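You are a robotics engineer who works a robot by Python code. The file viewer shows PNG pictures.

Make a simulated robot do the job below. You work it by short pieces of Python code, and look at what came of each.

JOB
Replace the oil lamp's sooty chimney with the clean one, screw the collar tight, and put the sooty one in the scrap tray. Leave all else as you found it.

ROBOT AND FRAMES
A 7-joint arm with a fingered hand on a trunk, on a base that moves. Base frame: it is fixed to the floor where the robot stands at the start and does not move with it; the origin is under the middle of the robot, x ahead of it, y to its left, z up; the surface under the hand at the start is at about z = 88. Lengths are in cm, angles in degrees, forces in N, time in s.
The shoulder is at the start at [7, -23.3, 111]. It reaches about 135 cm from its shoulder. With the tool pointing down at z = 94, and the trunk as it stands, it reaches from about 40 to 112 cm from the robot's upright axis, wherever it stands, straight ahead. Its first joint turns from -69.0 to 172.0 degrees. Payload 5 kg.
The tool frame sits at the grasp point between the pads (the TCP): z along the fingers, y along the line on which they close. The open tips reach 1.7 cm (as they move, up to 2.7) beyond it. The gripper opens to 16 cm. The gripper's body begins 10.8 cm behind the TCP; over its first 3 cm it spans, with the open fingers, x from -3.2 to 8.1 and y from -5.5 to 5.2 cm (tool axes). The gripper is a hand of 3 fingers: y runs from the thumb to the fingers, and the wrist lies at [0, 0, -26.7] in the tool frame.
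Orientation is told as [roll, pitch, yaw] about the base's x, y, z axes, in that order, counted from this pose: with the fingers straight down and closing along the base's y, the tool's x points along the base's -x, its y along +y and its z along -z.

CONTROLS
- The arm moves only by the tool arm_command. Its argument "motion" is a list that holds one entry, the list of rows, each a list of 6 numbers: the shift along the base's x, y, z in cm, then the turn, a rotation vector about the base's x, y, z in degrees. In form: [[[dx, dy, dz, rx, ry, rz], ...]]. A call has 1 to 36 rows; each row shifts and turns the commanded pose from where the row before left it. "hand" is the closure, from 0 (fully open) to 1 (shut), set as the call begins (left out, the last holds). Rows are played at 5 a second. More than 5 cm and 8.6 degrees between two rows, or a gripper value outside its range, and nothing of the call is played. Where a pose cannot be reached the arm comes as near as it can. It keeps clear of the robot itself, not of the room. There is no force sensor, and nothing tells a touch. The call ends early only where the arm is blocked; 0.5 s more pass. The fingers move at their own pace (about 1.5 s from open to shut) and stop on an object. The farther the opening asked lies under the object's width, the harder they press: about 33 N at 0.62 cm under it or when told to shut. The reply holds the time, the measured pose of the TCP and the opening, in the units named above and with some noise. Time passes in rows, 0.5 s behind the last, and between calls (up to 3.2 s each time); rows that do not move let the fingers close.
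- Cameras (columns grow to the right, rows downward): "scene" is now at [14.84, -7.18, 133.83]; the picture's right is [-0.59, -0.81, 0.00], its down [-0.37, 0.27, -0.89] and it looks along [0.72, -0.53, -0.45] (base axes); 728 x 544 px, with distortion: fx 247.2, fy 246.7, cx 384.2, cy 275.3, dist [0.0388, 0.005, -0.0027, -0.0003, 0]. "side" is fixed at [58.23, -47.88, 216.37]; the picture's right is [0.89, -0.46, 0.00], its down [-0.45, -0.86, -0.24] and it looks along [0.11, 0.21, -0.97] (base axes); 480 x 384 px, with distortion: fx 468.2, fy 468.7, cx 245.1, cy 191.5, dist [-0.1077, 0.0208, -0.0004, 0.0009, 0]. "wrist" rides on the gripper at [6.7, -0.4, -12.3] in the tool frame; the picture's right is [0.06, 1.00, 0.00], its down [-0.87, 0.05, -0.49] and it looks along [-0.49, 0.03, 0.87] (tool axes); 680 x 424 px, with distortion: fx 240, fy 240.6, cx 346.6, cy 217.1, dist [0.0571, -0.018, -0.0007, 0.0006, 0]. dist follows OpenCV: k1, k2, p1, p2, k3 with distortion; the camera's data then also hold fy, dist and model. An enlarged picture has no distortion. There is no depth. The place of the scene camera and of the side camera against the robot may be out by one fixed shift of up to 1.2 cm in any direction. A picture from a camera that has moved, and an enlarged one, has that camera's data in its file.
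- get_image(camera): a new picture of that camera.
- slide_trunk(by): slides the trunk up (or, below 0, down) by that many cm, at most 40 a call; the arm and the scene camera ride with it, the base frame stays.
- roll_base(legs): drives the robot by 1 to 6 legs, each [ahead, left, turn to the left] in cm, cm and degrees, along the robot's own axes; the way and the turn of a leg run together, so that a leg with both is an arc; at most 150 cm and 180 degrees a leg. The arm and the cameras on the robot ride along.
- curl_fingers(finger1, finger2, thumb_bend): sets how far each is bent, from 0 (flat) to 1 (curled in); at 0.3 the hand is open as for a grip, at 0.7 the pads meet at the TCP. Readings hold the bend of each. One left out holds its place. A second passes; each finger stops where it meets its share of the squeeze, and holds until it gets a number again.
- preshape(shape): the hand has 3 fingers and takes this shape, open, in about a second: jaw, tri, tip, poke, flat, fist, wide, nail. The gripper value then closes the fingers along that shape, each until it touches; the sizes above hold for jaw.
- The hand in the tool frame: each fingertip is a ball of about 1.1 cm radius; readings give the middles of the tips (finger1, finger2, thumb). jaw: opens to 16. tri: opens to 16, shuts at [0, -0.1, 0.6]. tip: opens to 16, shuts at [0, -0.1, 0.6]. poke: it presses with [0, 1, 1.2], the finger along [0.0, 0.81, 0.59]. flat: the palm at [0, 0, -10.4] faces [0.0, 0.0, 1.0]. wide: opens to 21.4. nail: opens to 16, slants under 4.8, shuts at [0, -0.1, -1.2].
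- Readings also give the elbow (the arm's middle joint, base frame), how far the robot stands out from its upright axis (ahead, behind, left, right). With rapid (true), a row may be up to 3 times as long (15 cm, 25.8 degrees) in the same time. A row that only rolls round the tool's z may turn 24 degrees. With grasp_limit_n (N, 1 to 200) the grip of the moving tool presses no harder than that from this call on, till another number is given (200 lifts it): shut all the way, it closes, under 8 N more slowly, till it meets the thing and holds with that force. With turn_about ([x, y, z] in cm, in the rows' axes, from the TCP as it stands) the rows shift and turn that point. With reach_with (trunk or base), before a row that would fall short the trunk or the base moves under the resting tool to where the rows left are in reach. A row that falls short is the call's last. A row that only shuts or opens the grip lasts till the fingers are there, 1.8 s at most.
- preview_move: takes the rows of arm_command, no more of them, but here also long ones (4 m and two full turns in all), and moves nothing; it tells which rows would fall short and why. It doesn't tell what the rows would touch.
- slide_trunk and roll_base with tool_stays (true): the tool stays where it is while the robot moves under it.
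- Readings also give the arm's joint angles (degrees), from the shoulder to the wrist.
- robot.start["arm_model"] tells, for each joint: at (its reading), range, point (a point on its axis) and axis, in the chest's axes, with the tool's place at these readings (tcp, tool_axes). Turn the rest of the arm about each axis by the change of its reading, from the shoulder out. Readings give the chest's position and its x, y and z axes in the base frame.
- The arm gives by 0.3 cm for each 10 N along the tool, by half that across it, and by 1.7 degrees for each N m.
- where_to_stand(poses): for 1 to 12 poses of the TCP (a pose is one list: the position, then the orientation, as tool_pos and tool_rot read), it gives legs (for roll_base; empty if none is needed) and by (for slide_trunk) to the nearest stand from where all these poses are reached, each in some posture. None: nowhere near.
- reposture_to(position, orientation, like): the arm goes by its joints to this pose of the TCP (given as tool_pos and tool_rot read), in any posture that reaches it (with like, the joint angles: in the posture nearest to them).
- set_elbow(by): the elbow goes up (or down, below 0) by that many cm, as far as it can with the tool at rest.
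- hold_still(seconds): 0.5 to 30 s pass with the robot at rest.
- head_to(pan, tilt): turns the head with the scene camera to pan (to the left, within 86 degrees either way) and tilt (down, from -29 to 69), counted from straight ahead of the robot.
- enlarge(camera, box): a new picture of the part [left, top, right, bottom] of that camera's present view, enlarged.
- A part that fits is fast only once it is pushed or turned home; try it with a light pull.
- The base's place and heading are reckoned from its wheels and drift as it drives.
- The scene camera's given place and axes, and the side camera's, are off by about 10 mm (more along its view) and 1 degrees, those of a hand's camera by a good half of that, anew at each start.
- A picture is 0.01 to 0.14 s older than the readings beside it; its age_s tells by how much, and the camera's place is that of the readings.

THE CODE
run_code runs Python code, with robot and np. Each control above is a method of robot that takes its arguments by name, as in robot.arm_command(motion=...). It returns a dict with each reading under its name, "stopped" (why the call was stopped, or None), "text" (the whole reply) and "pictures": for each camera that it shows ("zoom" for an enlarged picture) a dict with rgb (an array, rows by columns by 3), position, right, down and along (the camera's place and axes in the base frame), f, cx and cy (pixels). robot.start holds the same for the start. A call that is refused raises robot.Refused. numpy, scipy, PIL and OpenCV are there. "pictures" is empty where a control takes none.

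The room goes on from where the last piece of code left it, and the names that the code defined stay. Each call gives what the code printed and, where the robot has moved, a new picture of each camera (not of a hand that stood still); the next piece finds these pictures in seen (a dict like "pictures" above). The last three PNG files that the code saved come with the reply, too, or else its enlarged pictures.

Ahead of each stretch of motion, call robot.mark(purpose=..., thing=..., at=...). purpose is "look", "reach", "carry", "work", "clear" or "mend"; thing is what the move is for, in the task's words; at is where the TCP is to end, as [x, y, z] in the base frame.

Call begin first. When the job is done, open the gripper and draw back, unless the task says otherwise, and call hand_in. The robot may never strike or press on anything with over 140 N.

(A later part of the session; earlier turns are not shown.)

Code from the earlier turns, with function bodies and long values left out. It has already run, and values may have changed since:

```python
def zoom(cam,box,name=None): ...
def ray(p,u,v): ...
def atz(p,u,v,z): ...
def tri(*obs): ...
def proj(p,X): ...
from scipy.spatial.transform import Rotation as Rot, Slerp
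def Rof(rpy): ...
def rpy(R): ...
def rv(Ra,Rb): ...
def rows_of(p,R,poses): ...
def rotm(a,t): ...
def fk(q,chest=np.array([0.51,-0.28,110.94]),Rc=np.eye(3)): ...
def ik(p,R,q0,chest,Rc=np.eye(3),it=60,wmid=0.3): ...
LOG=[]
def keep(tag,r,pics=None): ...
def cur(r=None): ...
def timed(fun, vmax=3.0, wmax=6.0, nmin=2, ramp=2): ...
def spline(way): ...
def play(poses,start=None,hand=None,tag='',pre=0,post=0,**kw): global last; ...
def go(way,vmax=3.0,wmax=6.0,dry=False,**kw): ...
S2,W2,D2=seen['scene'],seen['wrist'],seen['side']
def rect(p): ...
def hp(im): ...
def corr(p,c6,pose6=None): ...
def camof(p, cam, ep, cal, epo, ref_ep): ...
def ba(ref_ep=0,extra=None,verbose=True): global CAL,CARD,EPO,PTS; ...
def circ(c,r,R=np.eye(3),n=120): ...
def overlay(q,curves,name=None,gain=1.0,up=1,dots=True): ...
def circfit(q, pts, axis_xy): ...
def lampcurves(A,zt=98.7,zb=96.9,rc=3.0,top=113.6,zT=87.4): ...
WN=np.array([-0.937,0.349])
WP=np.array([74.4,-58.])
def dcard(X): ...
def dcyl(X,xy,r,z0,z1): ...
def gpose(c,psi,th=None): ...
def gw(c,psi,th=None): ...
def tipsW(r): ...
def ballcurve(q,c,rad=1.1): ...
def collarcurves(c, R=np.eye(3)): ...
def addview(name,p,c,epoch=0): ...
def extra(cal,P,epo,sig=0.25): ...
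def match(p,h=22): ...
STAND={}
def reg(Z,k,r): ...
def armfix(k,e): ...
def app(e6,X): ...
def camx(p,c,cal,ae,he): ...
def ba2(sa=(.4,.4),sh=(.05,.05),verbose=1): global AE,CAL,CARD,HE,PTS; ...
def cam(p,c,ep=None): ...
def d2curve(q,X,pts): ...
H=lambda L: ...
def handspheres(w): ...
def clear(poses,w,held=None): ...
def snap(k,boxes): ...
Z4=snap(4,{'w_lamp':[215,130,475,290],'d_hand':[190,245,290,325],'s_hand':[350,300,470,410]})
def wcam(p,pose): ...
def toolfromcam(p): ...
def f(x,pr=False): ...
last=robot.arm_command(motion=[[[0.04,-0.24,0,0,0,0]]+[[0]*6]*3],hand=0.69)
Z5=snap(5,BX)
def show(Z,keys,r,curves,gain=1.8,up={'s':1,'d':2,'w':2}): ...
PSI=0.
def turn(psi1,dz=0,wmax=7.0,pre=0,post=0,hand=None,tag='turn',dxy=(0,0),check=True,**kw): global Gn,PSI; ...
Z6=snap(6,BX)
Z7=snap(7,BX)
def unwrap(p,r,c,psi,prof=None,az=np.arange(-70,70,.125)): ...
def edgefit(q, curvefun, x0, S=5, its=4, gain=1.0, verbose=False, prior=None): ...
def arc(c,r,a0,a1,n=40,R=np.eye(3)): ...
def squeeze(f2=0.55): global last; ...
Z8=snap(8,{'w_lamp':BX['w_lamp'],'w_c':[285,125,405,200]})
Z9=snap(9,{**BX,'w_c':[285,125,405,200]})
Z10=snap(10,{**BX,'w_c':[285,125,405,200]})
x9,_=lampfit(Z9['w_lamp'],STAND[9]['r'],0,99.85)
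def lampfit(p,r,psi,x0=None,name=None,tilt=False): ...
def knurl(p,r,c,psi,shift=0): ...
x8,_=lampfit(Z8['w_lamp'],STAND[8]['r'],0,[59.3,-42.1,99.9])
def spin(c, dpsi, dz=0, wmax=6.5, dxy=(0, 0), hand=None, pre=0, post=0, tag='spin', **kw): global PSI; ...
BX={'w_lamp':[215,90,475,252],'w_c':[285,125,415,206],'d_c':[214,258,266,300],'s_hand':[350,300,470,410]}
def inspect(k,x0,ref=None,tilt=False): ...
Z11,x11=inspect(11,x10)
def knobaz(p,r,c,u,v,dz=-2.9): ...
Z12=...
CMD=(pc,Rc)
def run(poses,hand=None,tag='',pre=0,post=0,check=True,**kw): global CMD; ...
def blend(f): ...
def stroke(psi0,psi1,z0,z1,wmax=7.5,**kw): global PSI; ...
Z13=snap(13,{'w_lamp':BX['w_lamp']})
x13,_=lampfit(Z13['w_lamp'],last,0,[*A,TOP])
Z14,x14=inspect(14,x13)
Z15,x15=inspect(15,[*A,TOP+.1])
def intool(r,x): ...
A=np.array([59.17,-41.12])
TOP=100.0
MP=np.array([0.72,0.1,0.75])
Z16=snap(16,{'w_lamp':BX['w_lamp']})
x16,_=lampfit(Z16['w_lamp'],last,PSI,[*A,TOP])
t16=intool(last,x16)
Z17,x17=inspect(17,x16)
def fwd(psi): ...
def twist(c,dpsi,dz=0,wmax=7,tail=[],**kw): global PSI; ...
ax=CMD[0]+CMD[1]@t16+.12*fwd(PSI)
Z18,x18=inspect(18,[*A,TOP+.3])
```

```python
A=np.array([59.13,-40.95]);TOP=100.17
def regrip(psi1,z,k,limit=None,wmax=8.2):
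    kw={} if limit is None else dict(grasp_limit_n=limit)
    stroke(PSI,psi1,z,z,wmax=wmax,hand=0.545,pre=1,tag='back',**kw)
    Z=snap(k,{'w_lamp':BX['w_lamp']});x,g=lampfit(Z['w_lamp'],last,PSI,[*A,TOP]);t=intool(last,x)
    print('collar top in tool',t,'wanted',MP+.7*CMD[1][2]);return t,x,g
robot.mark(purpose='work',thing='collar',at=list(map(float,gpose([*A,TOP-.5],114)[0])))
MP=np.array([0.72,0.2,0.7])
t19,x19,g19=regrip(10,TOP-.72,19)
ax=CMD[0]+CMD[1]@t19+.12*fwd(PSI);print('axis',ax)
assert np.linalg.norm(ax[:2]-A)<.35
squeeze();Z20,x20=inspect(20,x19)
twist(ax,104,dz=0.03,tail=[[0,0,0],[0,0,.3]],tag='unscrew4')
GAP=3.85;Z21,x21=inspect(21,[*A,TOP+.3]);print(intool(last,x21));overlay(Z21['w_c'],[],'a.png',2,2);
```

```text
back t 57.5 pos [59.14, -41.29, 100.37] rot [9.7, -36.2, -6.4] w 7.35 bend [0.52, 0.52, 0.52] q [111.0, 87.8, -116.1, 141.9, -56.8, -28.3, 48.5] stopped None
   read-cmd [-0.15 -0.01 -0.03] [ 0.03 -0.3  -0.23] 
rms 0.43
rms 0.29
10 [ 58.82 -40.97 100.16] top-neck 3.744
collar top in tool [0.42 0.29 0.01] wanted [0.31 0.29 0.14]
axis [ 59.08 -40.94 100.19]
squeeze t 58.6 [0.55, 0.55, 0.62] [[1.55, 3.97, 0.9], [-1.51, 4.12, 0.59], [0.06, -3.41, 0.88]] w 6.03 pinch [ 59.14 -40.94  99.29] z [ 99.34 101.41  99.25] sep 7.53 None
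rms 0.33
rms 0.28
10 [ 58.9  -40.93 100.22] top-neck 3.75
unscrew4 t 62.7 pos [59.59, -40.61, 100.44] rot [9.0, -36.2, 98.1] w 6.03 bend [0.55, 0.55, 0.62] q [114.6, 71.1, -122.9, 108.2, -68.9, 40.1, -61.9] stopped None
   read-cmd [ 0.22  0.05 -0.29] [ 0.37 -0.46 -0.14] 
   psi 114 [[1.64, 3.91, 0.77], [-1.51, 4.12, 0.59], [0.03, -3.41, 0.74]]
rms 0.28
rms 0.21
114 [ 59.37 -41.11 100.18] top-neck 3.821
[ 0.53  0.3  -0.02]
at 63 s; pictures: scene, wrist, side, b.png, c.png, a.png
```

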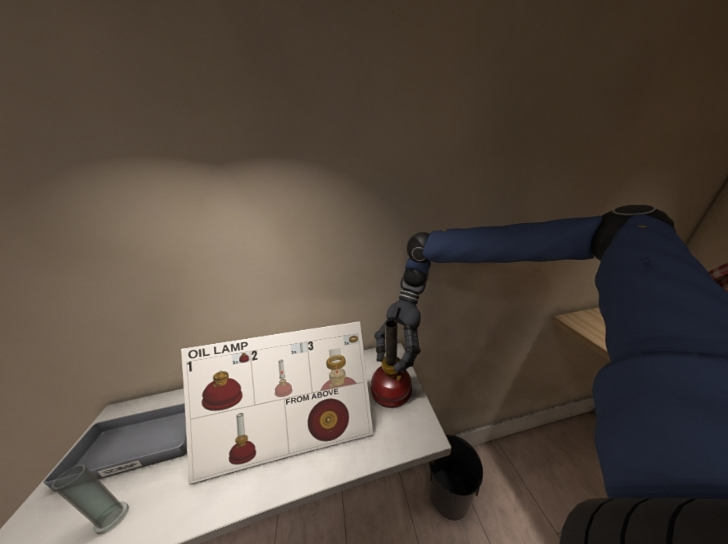

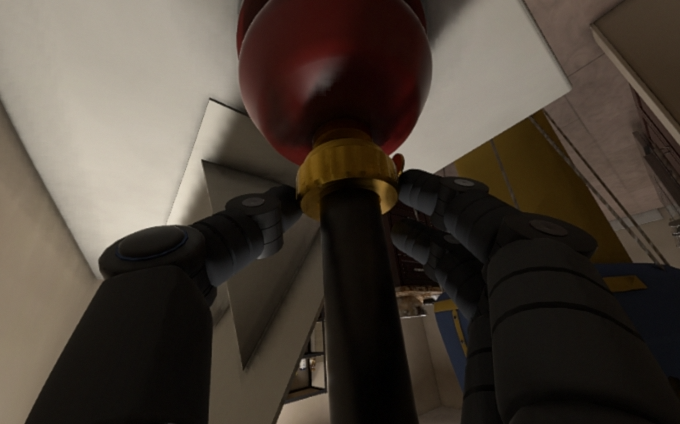

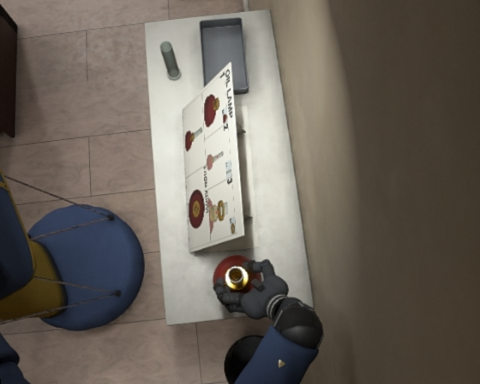

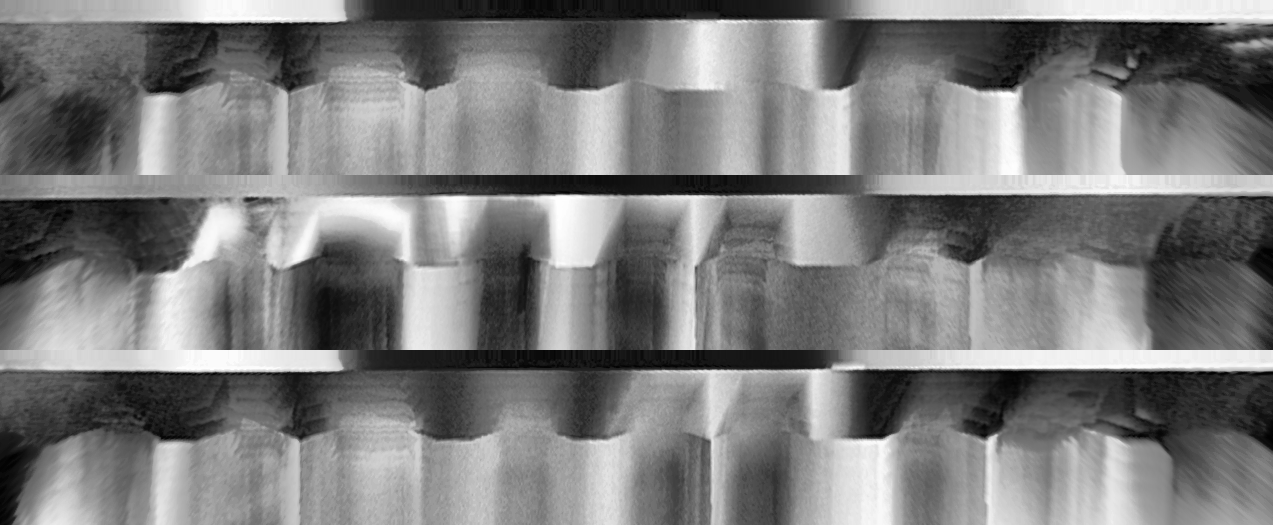

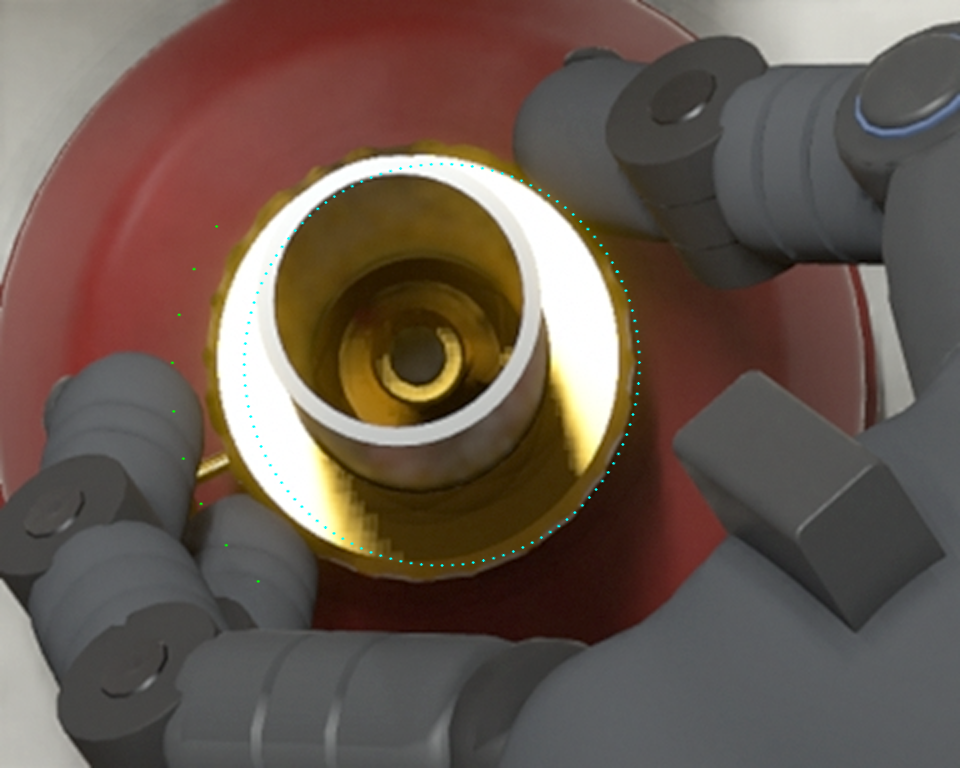

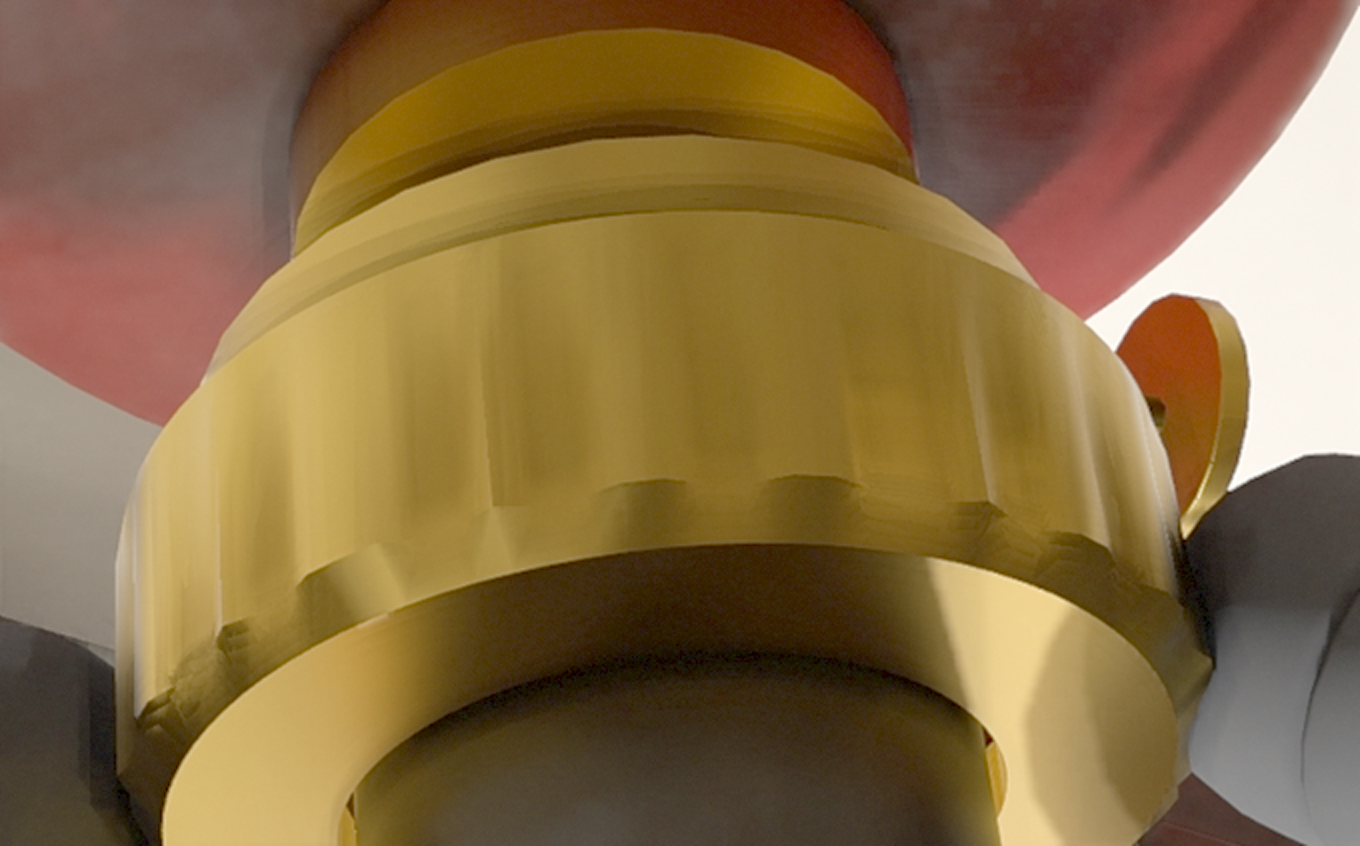

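```python
TOP=100.25
def unscrew(k,n):
    global GAP
    robot.mark(purpose='work',thing='collar',at=list(map(float,gpose([*A,TOP-.4],114)[0])))
    t,x,g=regrip(10,TOP-.72,k)
    ax=CMD[0]+CMD[1]@t+.12*fwd(PSI);print('axis',ax)
    assert np.linalg.norm(ax[:2]-A)<.35
    squeeze();inspect(k+1,x)
    twist(ax,104,dz=0.03,tail=[[0,0,0],[0,0,.33]],tag='unscrew%d'%n)
    GAP=g+.12;Z,x=inspect(k+2,[*A,TOP+.2]);print(intool(last,x));overlay(Z['w_c'],[],'a.png',2,2)
    return Z,x
GAP=3.82;Z24,x24=unscrew(22,5)
```

```text
back t 66.2 pos [59.27, -41.28, 100.42] rot [9.6, -36.3, -6.3] w 7.37 bend [0.52, 0.52, 0.52] q [107.9, 87.8, -112.3, 141.9, -57.4, -28.0, 48.7] stopped None
   read-cmd [-0.02  0.   -0.06] [-0.06 -0.39 -0.19] 
rms 0.27
rms 0.27
10 [ 58.85 -40.88 100.26] top-neck 3.829
collar top in tool [ 0.47  0.37 -0.08] wanted [0.31 0.29 0.14]
axis [ 58.99 -40.86 100.32]
squeeze t 67.3 [0.54, 0.55, 0.62] [[1.5, 4.08, 0.91], [-1.51, 4.06, 0.61], [-0.03, -3.27, 0.64]] w 6.11 pinch [ 59.16 -40.88  99.44] z [ 99.36 101.38  99.52] sep 7.51 None
rms 0.4
rms 0.25
10 [ 58.87 -40.89 100.28] top-neck 3.829
unscrew5 t 71.4 pos [59.41, -40.48, 100.75] rot [9.0, -36.0, 98.3] w 6.02 bend [0.55, 0.55, 0.62] q [108.4, 72.1, -114.0, 108.1, -72.9, 38.9, -62.5] stopped None
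   read-cmd [ 0.08 -0.01 -0.09] [ 0.17 -0.48  0.06] 
   psi 114 [[1.53, 4.04, 0.86], [-1.51, 4.06, 0.61], [0.08, -3.41, 0.85]]
rms 0.3
rms 0.25
114 [ 59.15 -41.06 100.5 ] top-neck 3.915
[ 0.58  0.36 -0.06]
at 71 s; pictures: scene, wrist, side, b.png, c.png, a.png
```

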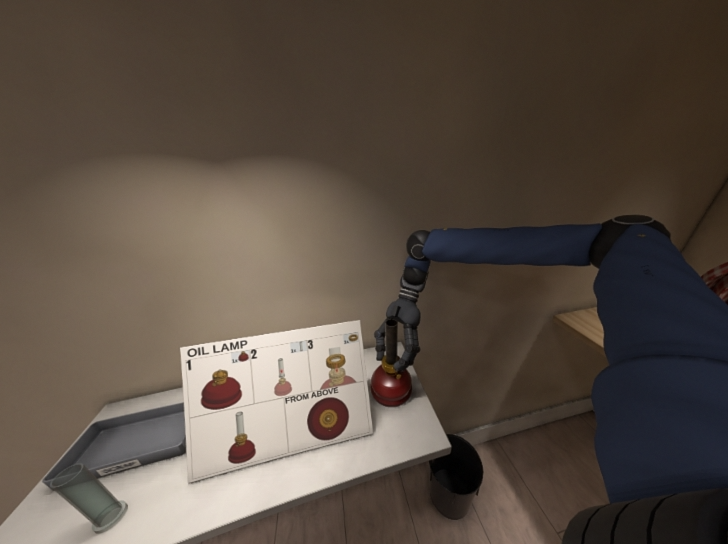

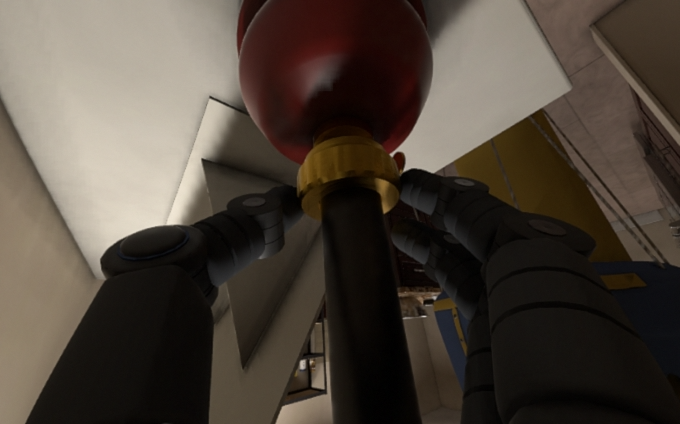

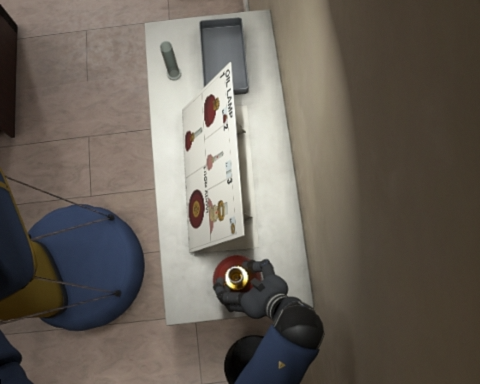

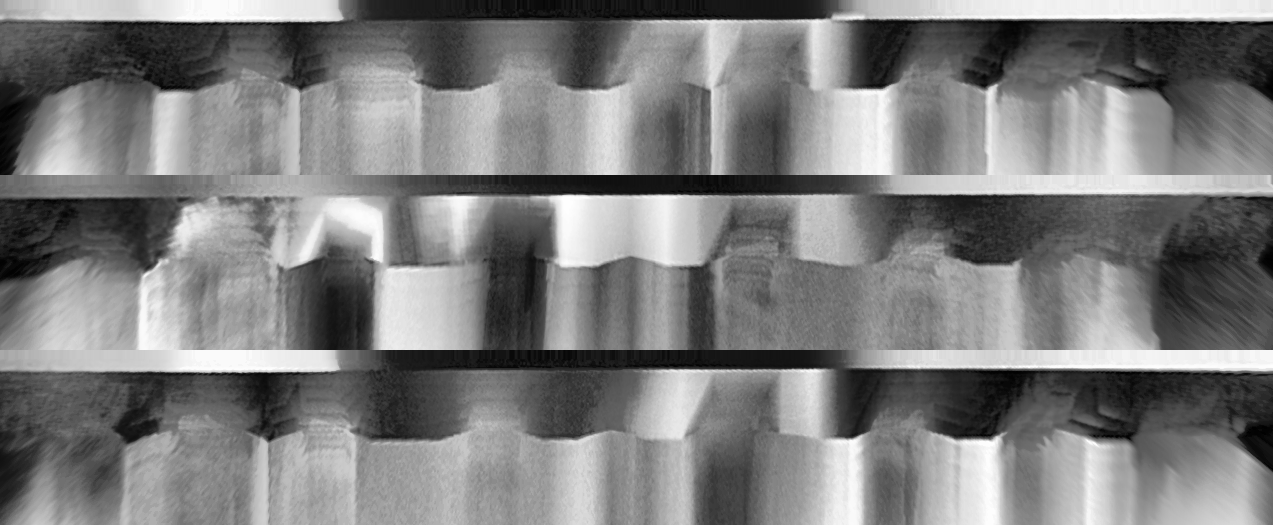

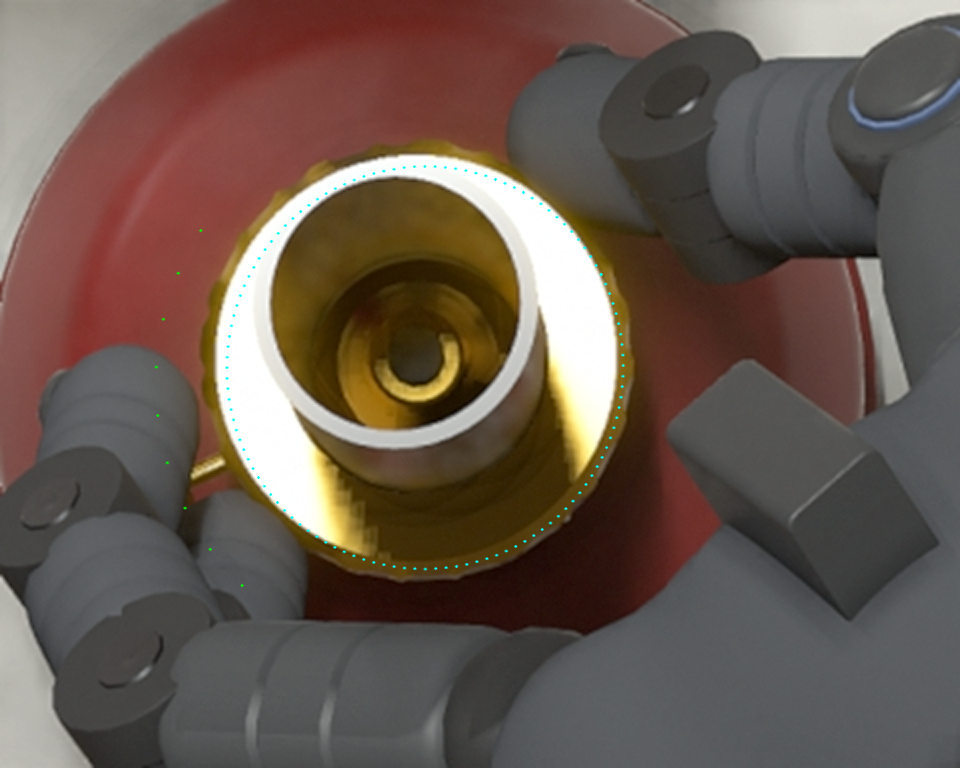

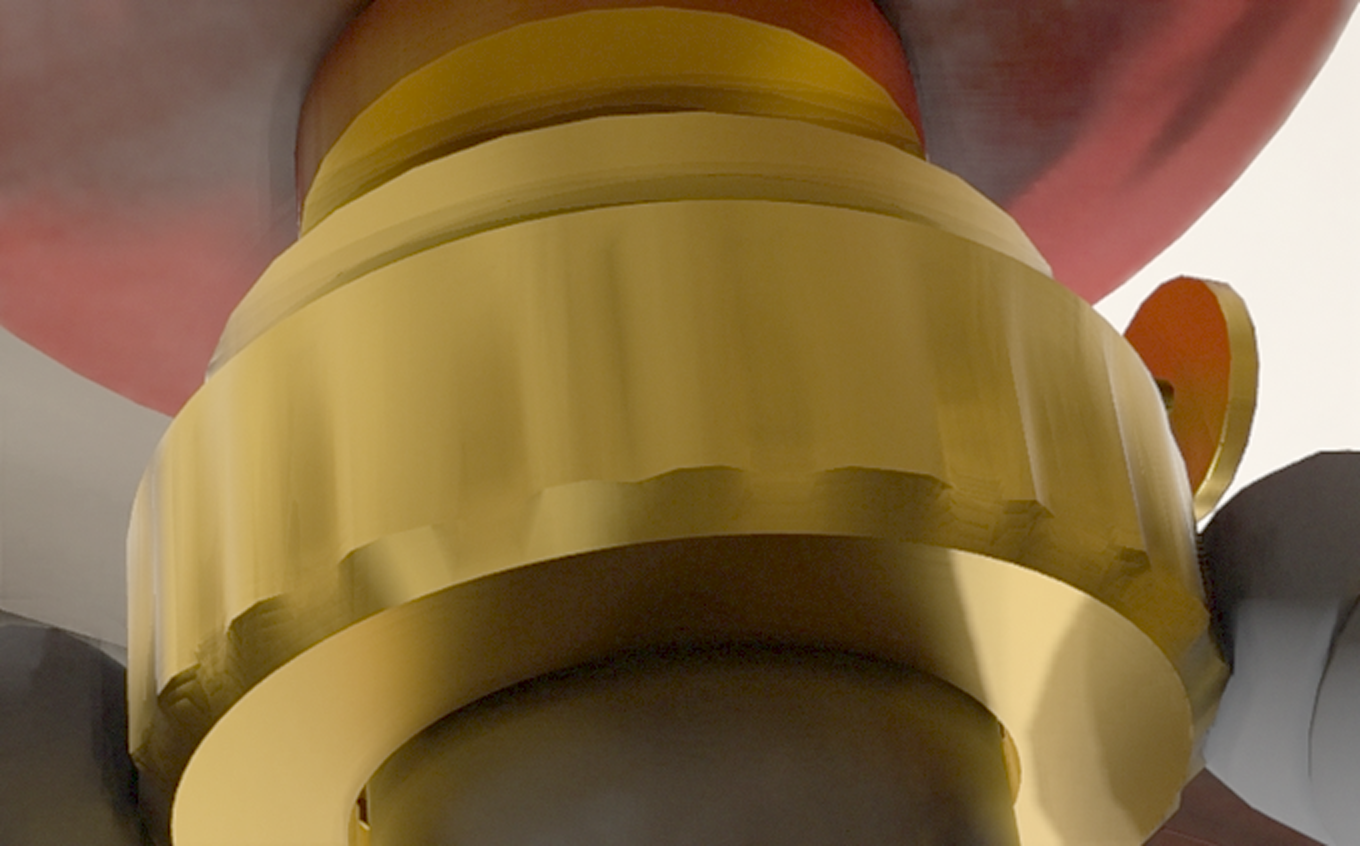

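```python
A=np.array([59.1,-40.93]);TOP=100.3;GAP=3.91
Z27,x27=unscrew(25,6)
```

```text
back t 75.0 pos [59.19, -41.28, 100.39] rot [9.5, -36.4, -6.5] w 7.31 bend [0.52, 0.52, 0.52] q [100.8, 87.9, -105.2, 141.9, -57.6, -28.5, 48.7] stopped None
   read-cmd [-0.07 -0.02 -0.14] [-0.15 -0.48 -0.45] 
rms 0.55
rms 0.33
10 [ 58.8  -40.85 100.31] top-neck 3.929
collar top in tool [ 0.4   0.41 -0.12] wanted [0.31 0.29 0.14]
axis [ 58.99 -40.81 100.46]
squeeze t 76.3 [0.54, 0.55, 0.62] [[1.49, 4.07, 0.89], [-1.48, 4.08, 0.76], [0.01, -3.19, 0.69]] w 5.99 pinch [ 59.07 -40.73  99.37] z [ 99.33 101.19  99.41] sep 7.41 None
rms 0.51
rms 0.29
10 [ 58.88 -40.74 100.24] top-neck 3.936
unscrew6 t 80.3 pos [59.65, -40.48, 100.53] rot [8.9, -36.2, 97.7] w 6.0 bend [0.55, 0.55, 0.62] q [102.6, 72.7, -107.0, 107.6, -75.2, 37.9, -63.1] stopped None
   read-cmd [ 0.29 -0.04 -0.36] [ 0.37 -0.54 -0.6 ] 
   psi 114 [[1.55, 3.99, 0.84], [-1.48, 4.08, 0.76], [-0.02, -3.43, 0.75]]
rms 0.37
rms 0.19
114 [ 59.33 -41.02 100.38] top-neck 3.997
[ 0.48  0.41 -0.11]
at 80 s; pictures: scene, wrist, side, b.png, c.png, a.png
```

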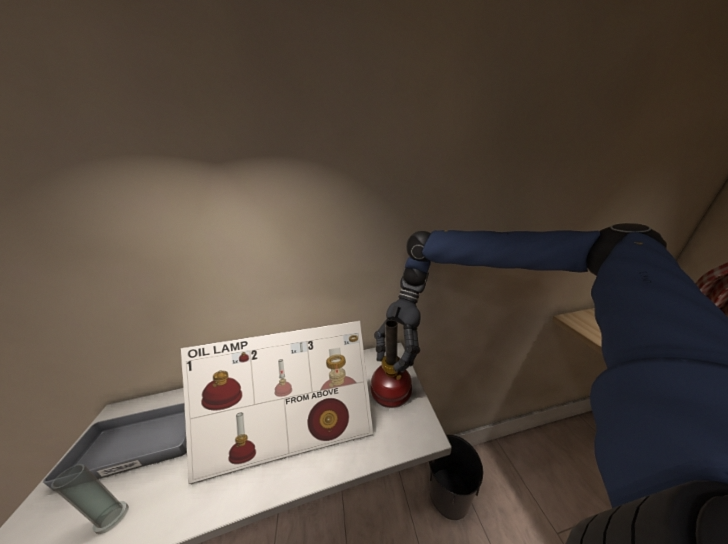

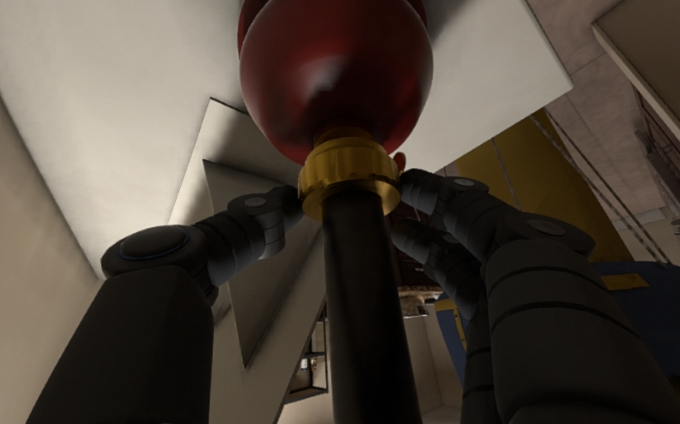

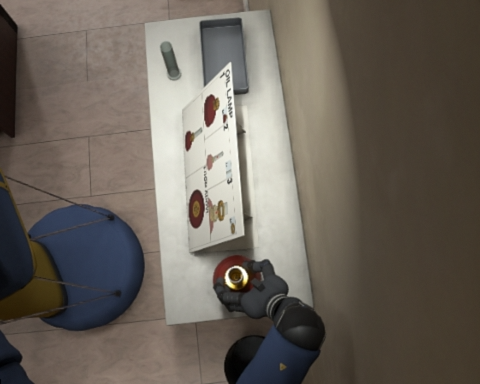

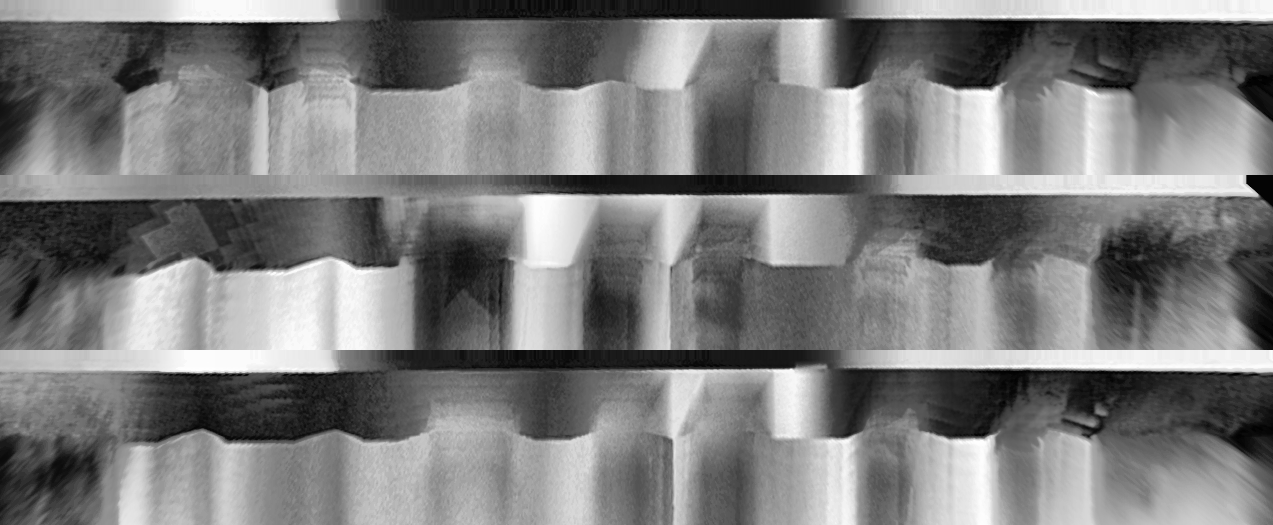

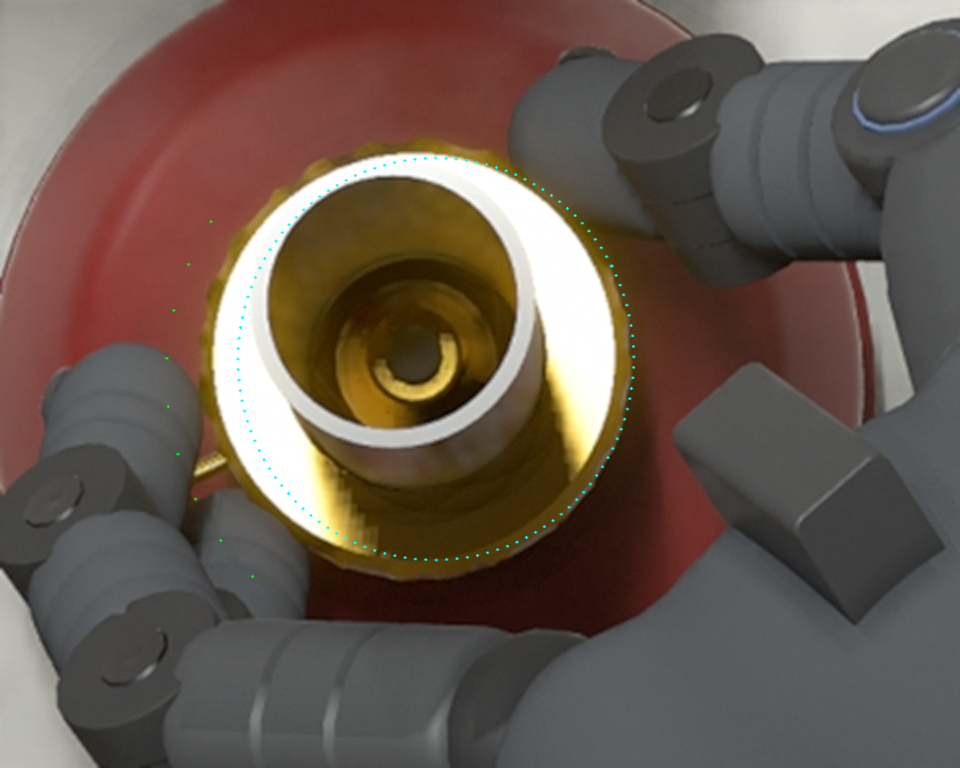

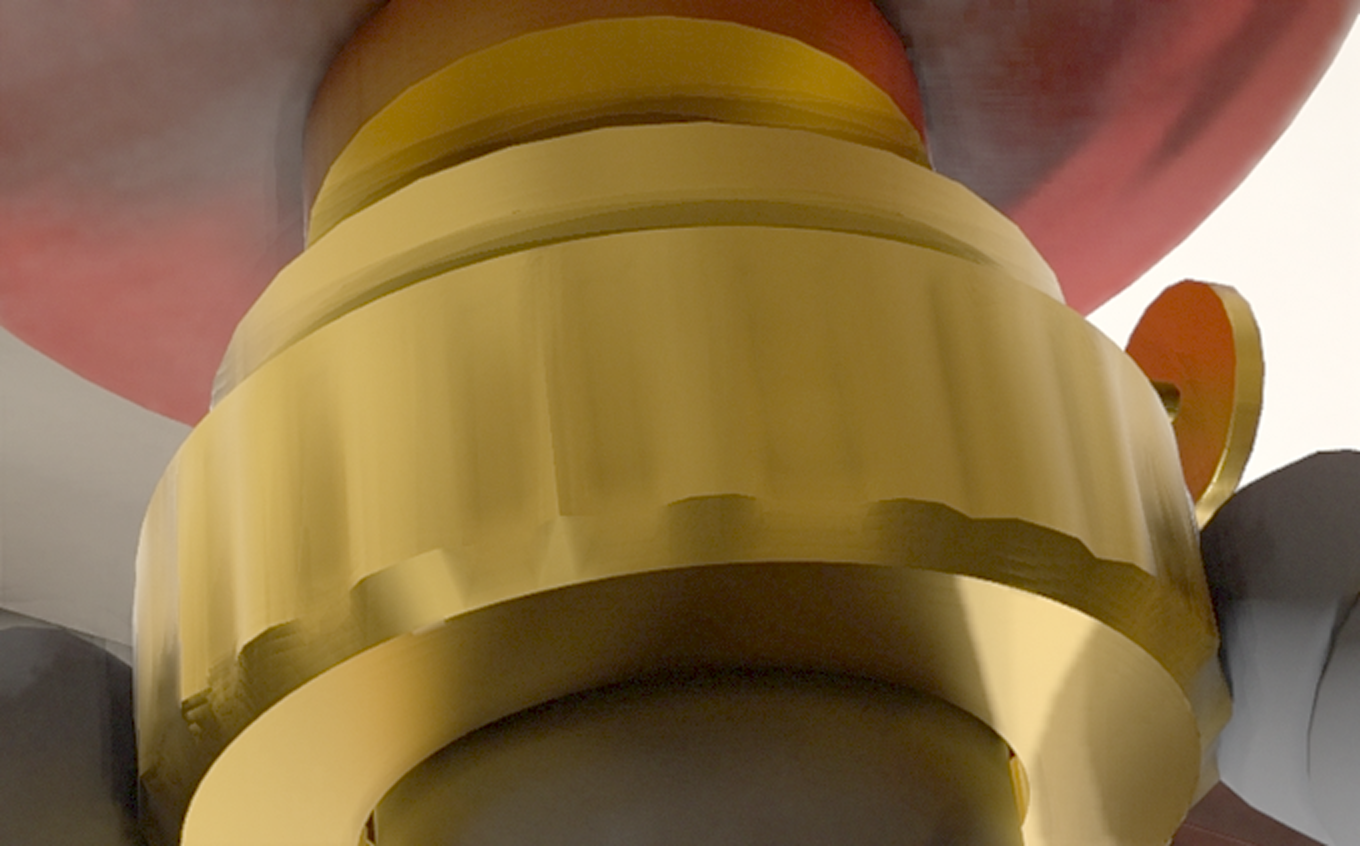

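```python
qd=cam(dict(seen['side']),'side')
wl=[atz(qd,u,v,8) for u,v in [(290,315),(298,378),(246,3)]];print('skirting top',wl,[(w[:2]-WP)@WN for w in wl])
qs=cam(dict(S2),'scene');wl=[atz(qs,u,v,0) for u,v in [(480,445),(590,411)]];print('floor line',wl,[(w[:2]-WP)@WN for w in wl])
ax_=np.array(last['chest axes']);a,Rf,pts,axs=fk(last['joint angles'],last['chest position'],ax_.T);print(pts[3:],[(p[:2]-WP)@WN for p in pts[3:]])
print('housing edge',[(atz(qd,324,330,z)[:2]-WP)@WN for z in (122,128)])
Zx=zoom('side',[255,270,345,365]);overlay(cam(Zx,'side'),[np.array([[*(WP+t*np.array([.349,.937])),z] for t in np.arange(-15,15,.4)]) for z in (88.3,125)]+[pts[3:]],'a.png',1.4,2);
for a in (0,4,118,122): print(a,clear([gpose([*A,TOP-.7],a)],7.2))
```

```text
skirting top [array([ 73.1 , -60.89,   8.  ]), array([ 63.65, -85.69,   8.  ]), array([127.19,  85.37,   8.  ])] [np.float64(0.20923862982008862), np.float64(0.4048534339159324), np.float64(0.5668997213906267)]
floor line [array([  54.88, -102.82,    0.  ]), array([  27.  , -179.16,    0.  ])] [np.float64(2.6483758839333644), np.float64(2.126517047396834)]
[[ 27.11 -76.32 135.82]
 [ 64.11 -55.65 131.69]
 [ 65.51 -55.07 122.39]
 [ 64.24 -52.01 118.  ]] [np.float64(37.920151914731704), np.float64(10.461865465418692), np.float64(9.3554748196828), np.float64(11.614863467556955)]
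housing edge [np.float64(4.244696879702857), np.float64(5.180042636527025)]
0 {'card': (1.2, 0), 'wall': (17.8, 0), 'chim': (1.7, 0), 'collar': (0.6, 0), 'body': (3.0, 0), 'knob': (4.4, 0), 'clean': (55.1, 0), 'table': (10.1, 0)}
4 {'card': (1.4, 0), 'wall': (17.5, 0), 'chim': (1.7, 0), 'collar': (0.6, 0), 'body': (3.0, 0), 'knob': (4.4, 0), 'clean': (55.4, 0), 'table': (10.1, 0)}
118 {'card': (8.1, 0), 'wall': (2.5, 0), 'chim': (1.7, 0), 'collar': (0.6, 0), 'body': (3.0, 0), 'knob': (1.8, 0), 'clean': (58.6, 0), 'table': (10.1, 0)}
122 {'card': (7.8, 0), 'wall': (1.8, 0), 'chim': (1.7, 0), 'collar': (0.6, 0), 'body': (3.0, 0), 'knob': (2.0, 0), 'clean': (58.3, 0), 'table': (10.1, 0)}
at 80 s; pictures: a.png
```

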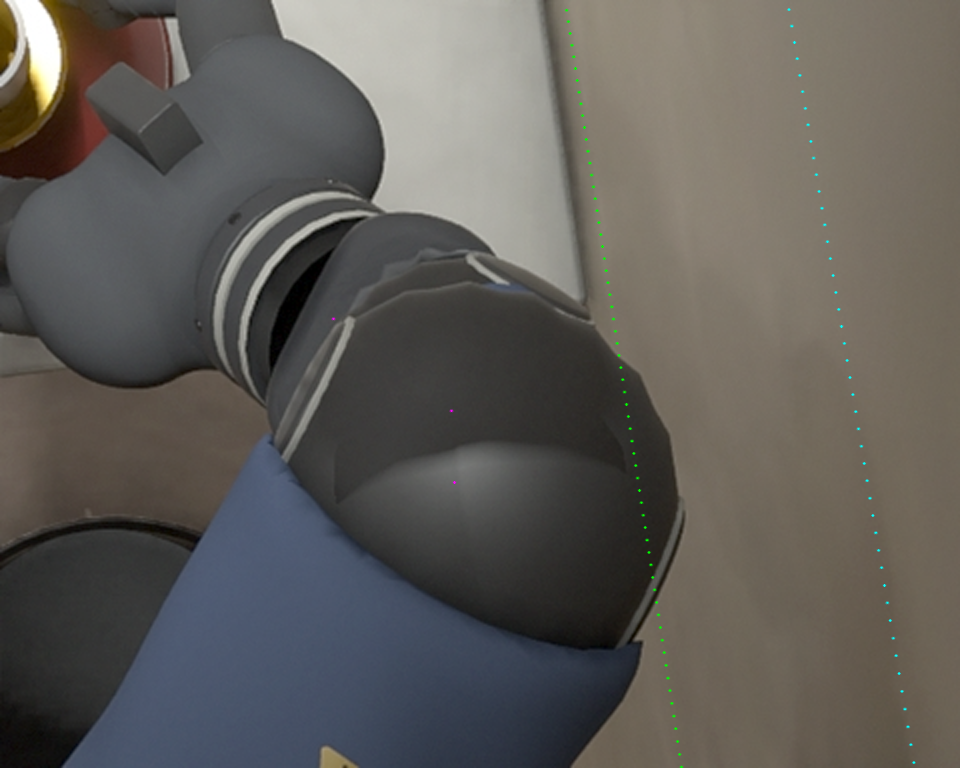

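```python
A=np.array([59.06,-40.9]);TOP=100.45;GAP=4.0
def unscrew(k,n,p0=4,p1=124):
    global GAP
    robot.mark(purpose='work',thing='collar',at=list(map(float,gpose([*A,TOP-.4],p1)[0])))
    t,x,g=regrip(p0,TOP-.62,k)
    ax=CMD[0]+CMD[1]@t+.12*fwd(PSI);print('axis',ax)
    assert np.linalg.norm(ax[:2]-A)<.35
    squeeze();inspect(k+1,x)
    twist(ax,p1-p0,dz=0.06,tail=[[0,0,0],[0,0,.33]],tag='unscrew%d'%n)
    GAP=g+.12;Z,x=inspect(k+2,[*A,TOP+.2]);print(intool(last,x));overlay(Z['w_c'],[],'a.png',2,2)
    return Z,x
Z30,x30=unscrew(28,7)
```

```text
back t 84.5 pos [59.12, -41.26, 100.63] rot [9.1, -36.5, -12.0] w 7.32 bend [0.52, 0.52, 0.51] q [96.8, 85.1, -100.7, 143.3, -62.9, -32.6, 59.2] stopped None
   read-cmd [-0.07 -0.01 -0.15] [-0.54 -0.5  -0.18] 
rms 0.46
rms 0.26
4 [ 58.95 -40.83 100.31] top-neck 4.037
collar top in tool [0.4  0.36 0.16] wanted [0.31 0.29 0.14]
axis [ 59.13 -40.81 100.47]
squeeze t 85.8 [0.54, 0.55, 0.63] [[1.55, 4.06, 0.85], [-1.47, 4.09, 0.64], [0.05, -3.22, 0.82]] w 6.0 pinch [ 59.02 -40.68  99.59] z [ 99.6  101.56  99.57] sep 7.43 None
rms 0.24
rms 0.27
4 [ 58.85 -40.69 100.41] top-neck 3.994
unscrew7 t 90.5 pos [59.59, -40.45, 100.97] rot [8.9, -36.5, 108.3] w 6.03 bend [0.55, 0.55, 0.63] q [110.1, 67.3, -117.5, 104.8, -77.0, 42.1, -74.1] stopped None
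   read-cmd [ 0.11  0.09 -0.2 ] [ 0.75 -0.37 -0.  ] 
   psi 124 [[1.43, 3.98, 0.83], [-1.47, 4.09, 0.64], [0.05, -3.22, 0.82]]
rms 0.25
rms 0.24
124 [ 59.3  -41.02 100.64] top-neck 4.102
[0.56 0.45 0.07]
at 90 s; pictures: scene, wrist, side, b.png, c.png, a.png
```

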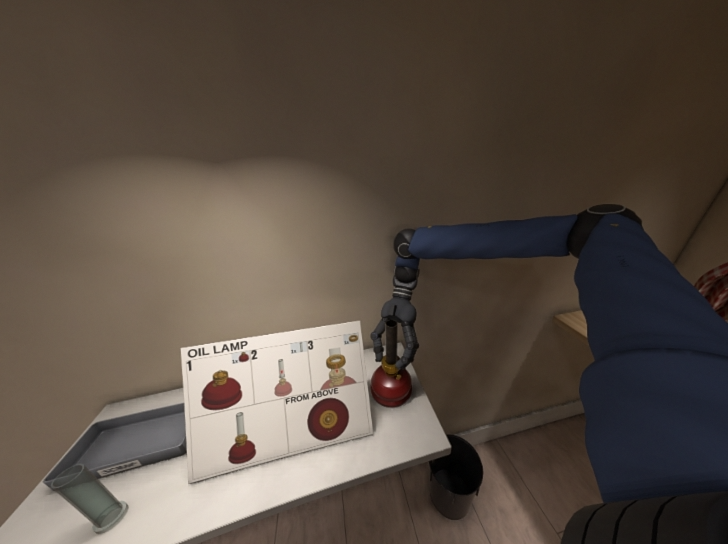

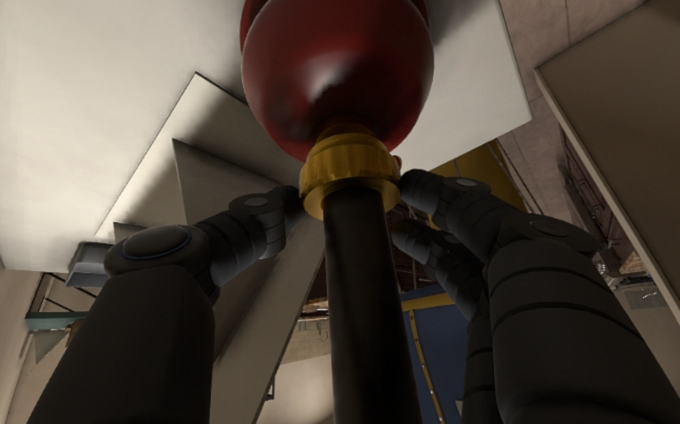

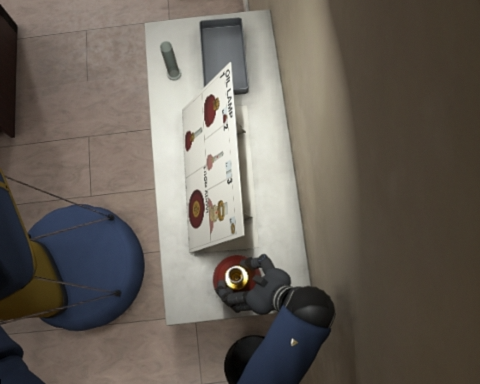

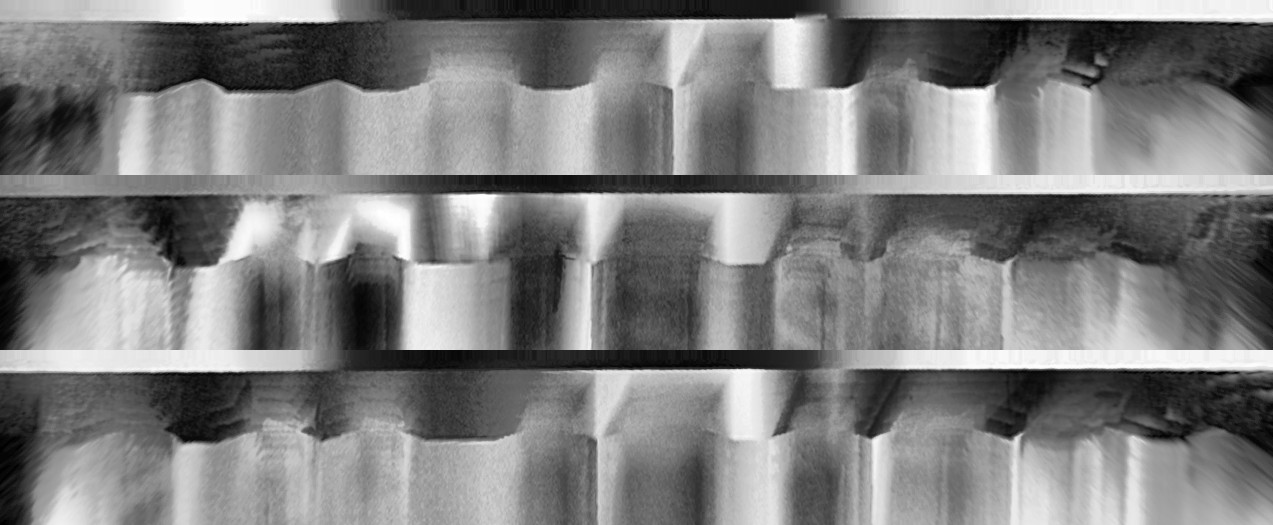

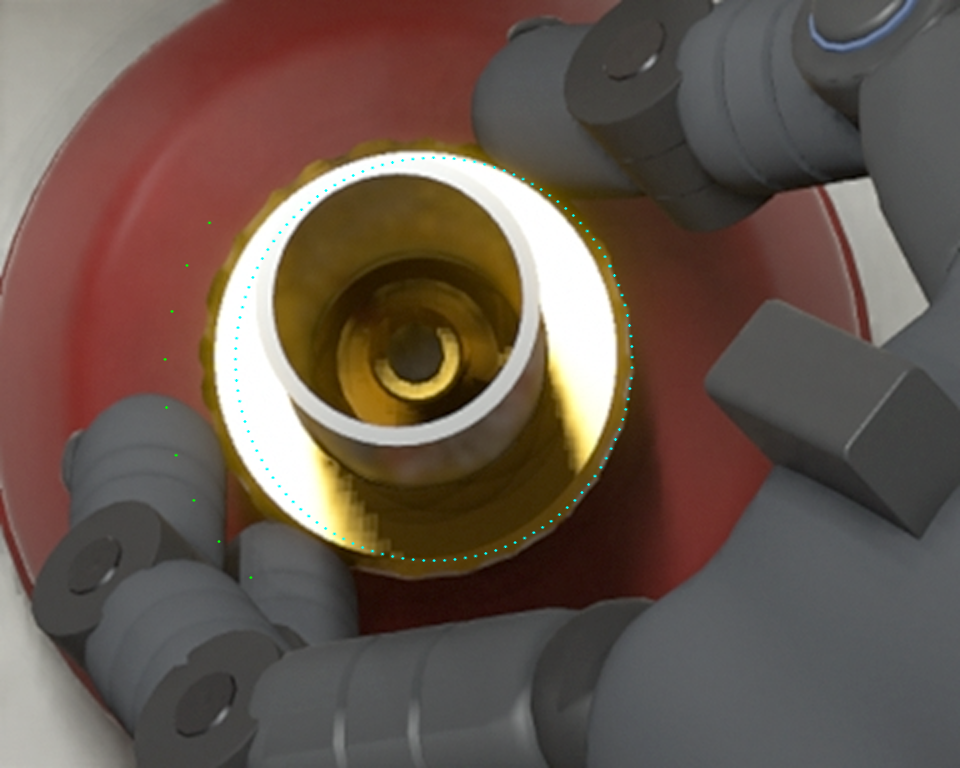

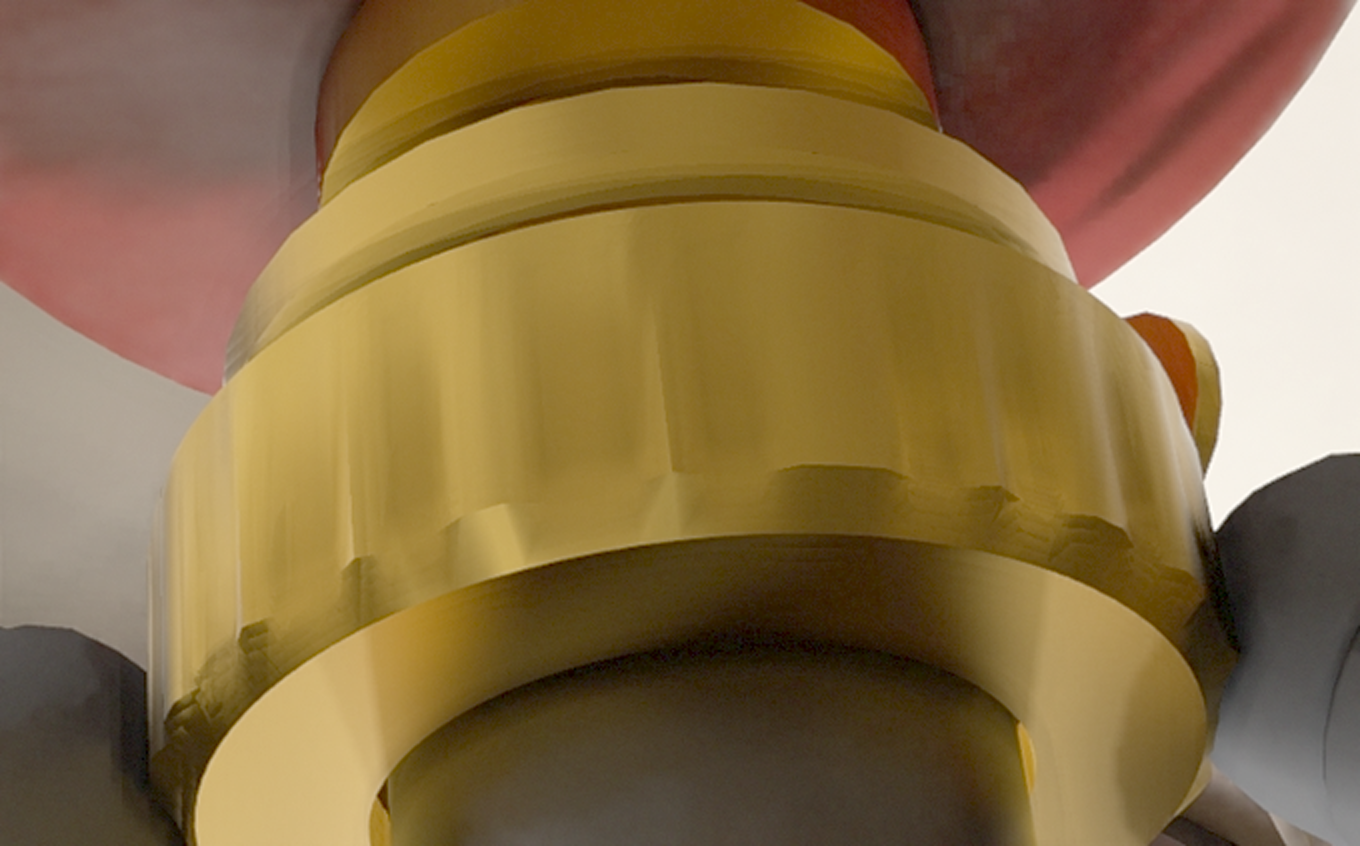

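```python
TOP=100.55;GAP=4.1
Z33,x33=unscrew(31,8)
```

```text
back t 94.5 pos [59.28, -41.27, 100.6] rot [9.3, -36.3, -11.9] w 7.41 bend [0.51, 0.52, 0.52] q [100.8, 85.1, -104.7, 143.2, -62.4, -32.0, 58.9] stopped None
   read-cmd [ 0.09 -0.02 -0.28] [-0.34 -0.34  0.03] 
rms 0.22
rms 0.38
4 [ 58.98 -40.86 100.43] top-neck 4.092
collar top in tool [ 0.41  0.35 -0.04] wanted [0.31 0.29 0.14]
axis [ 59.   -40.83 100.72]
squeeze t 95.7 [0.55, 0.55, 0.62] [[1.54, 4.0, 0.83], [-1.42, 4.09, 0.53], [-0.04, -3.26, 0.68]] w 6.0 pinch [ 59.12 -40.82  99.68] z [ 99.63 101.62  99.74] sep 7.43 None
rms 0.42
rms 0.24
4 [ 59.01 -40.81 100.48] top-neck 4.12
unscrew8 t 100.6 pos [59.28, -40.43, 101.03] rot [9.4, -36.3, 107.7] w 6.0 bend [0.54, 0.55, 0.62] q [110.2, 67.5, -117.6, 105.2, -77.2, 42.0, -73.5] stopped None
   read-cmd [ 0.    0.02 -0.24] [ 0.43 -0.05 -0.31] 
   psi 124 [[1.5, 4.14, 0.77], [-1.42, 4.09, 0.53], [-0.02, -3.11, 0.73]]
rms 0.31
rms 0.76
124 [ 58.82 -41.02 101.05] top-neck 4.302
[ 0.33  0.65 -0.16]
at 101 s; pictures: scene, wrist, side, b.png, c.png, a.png
```

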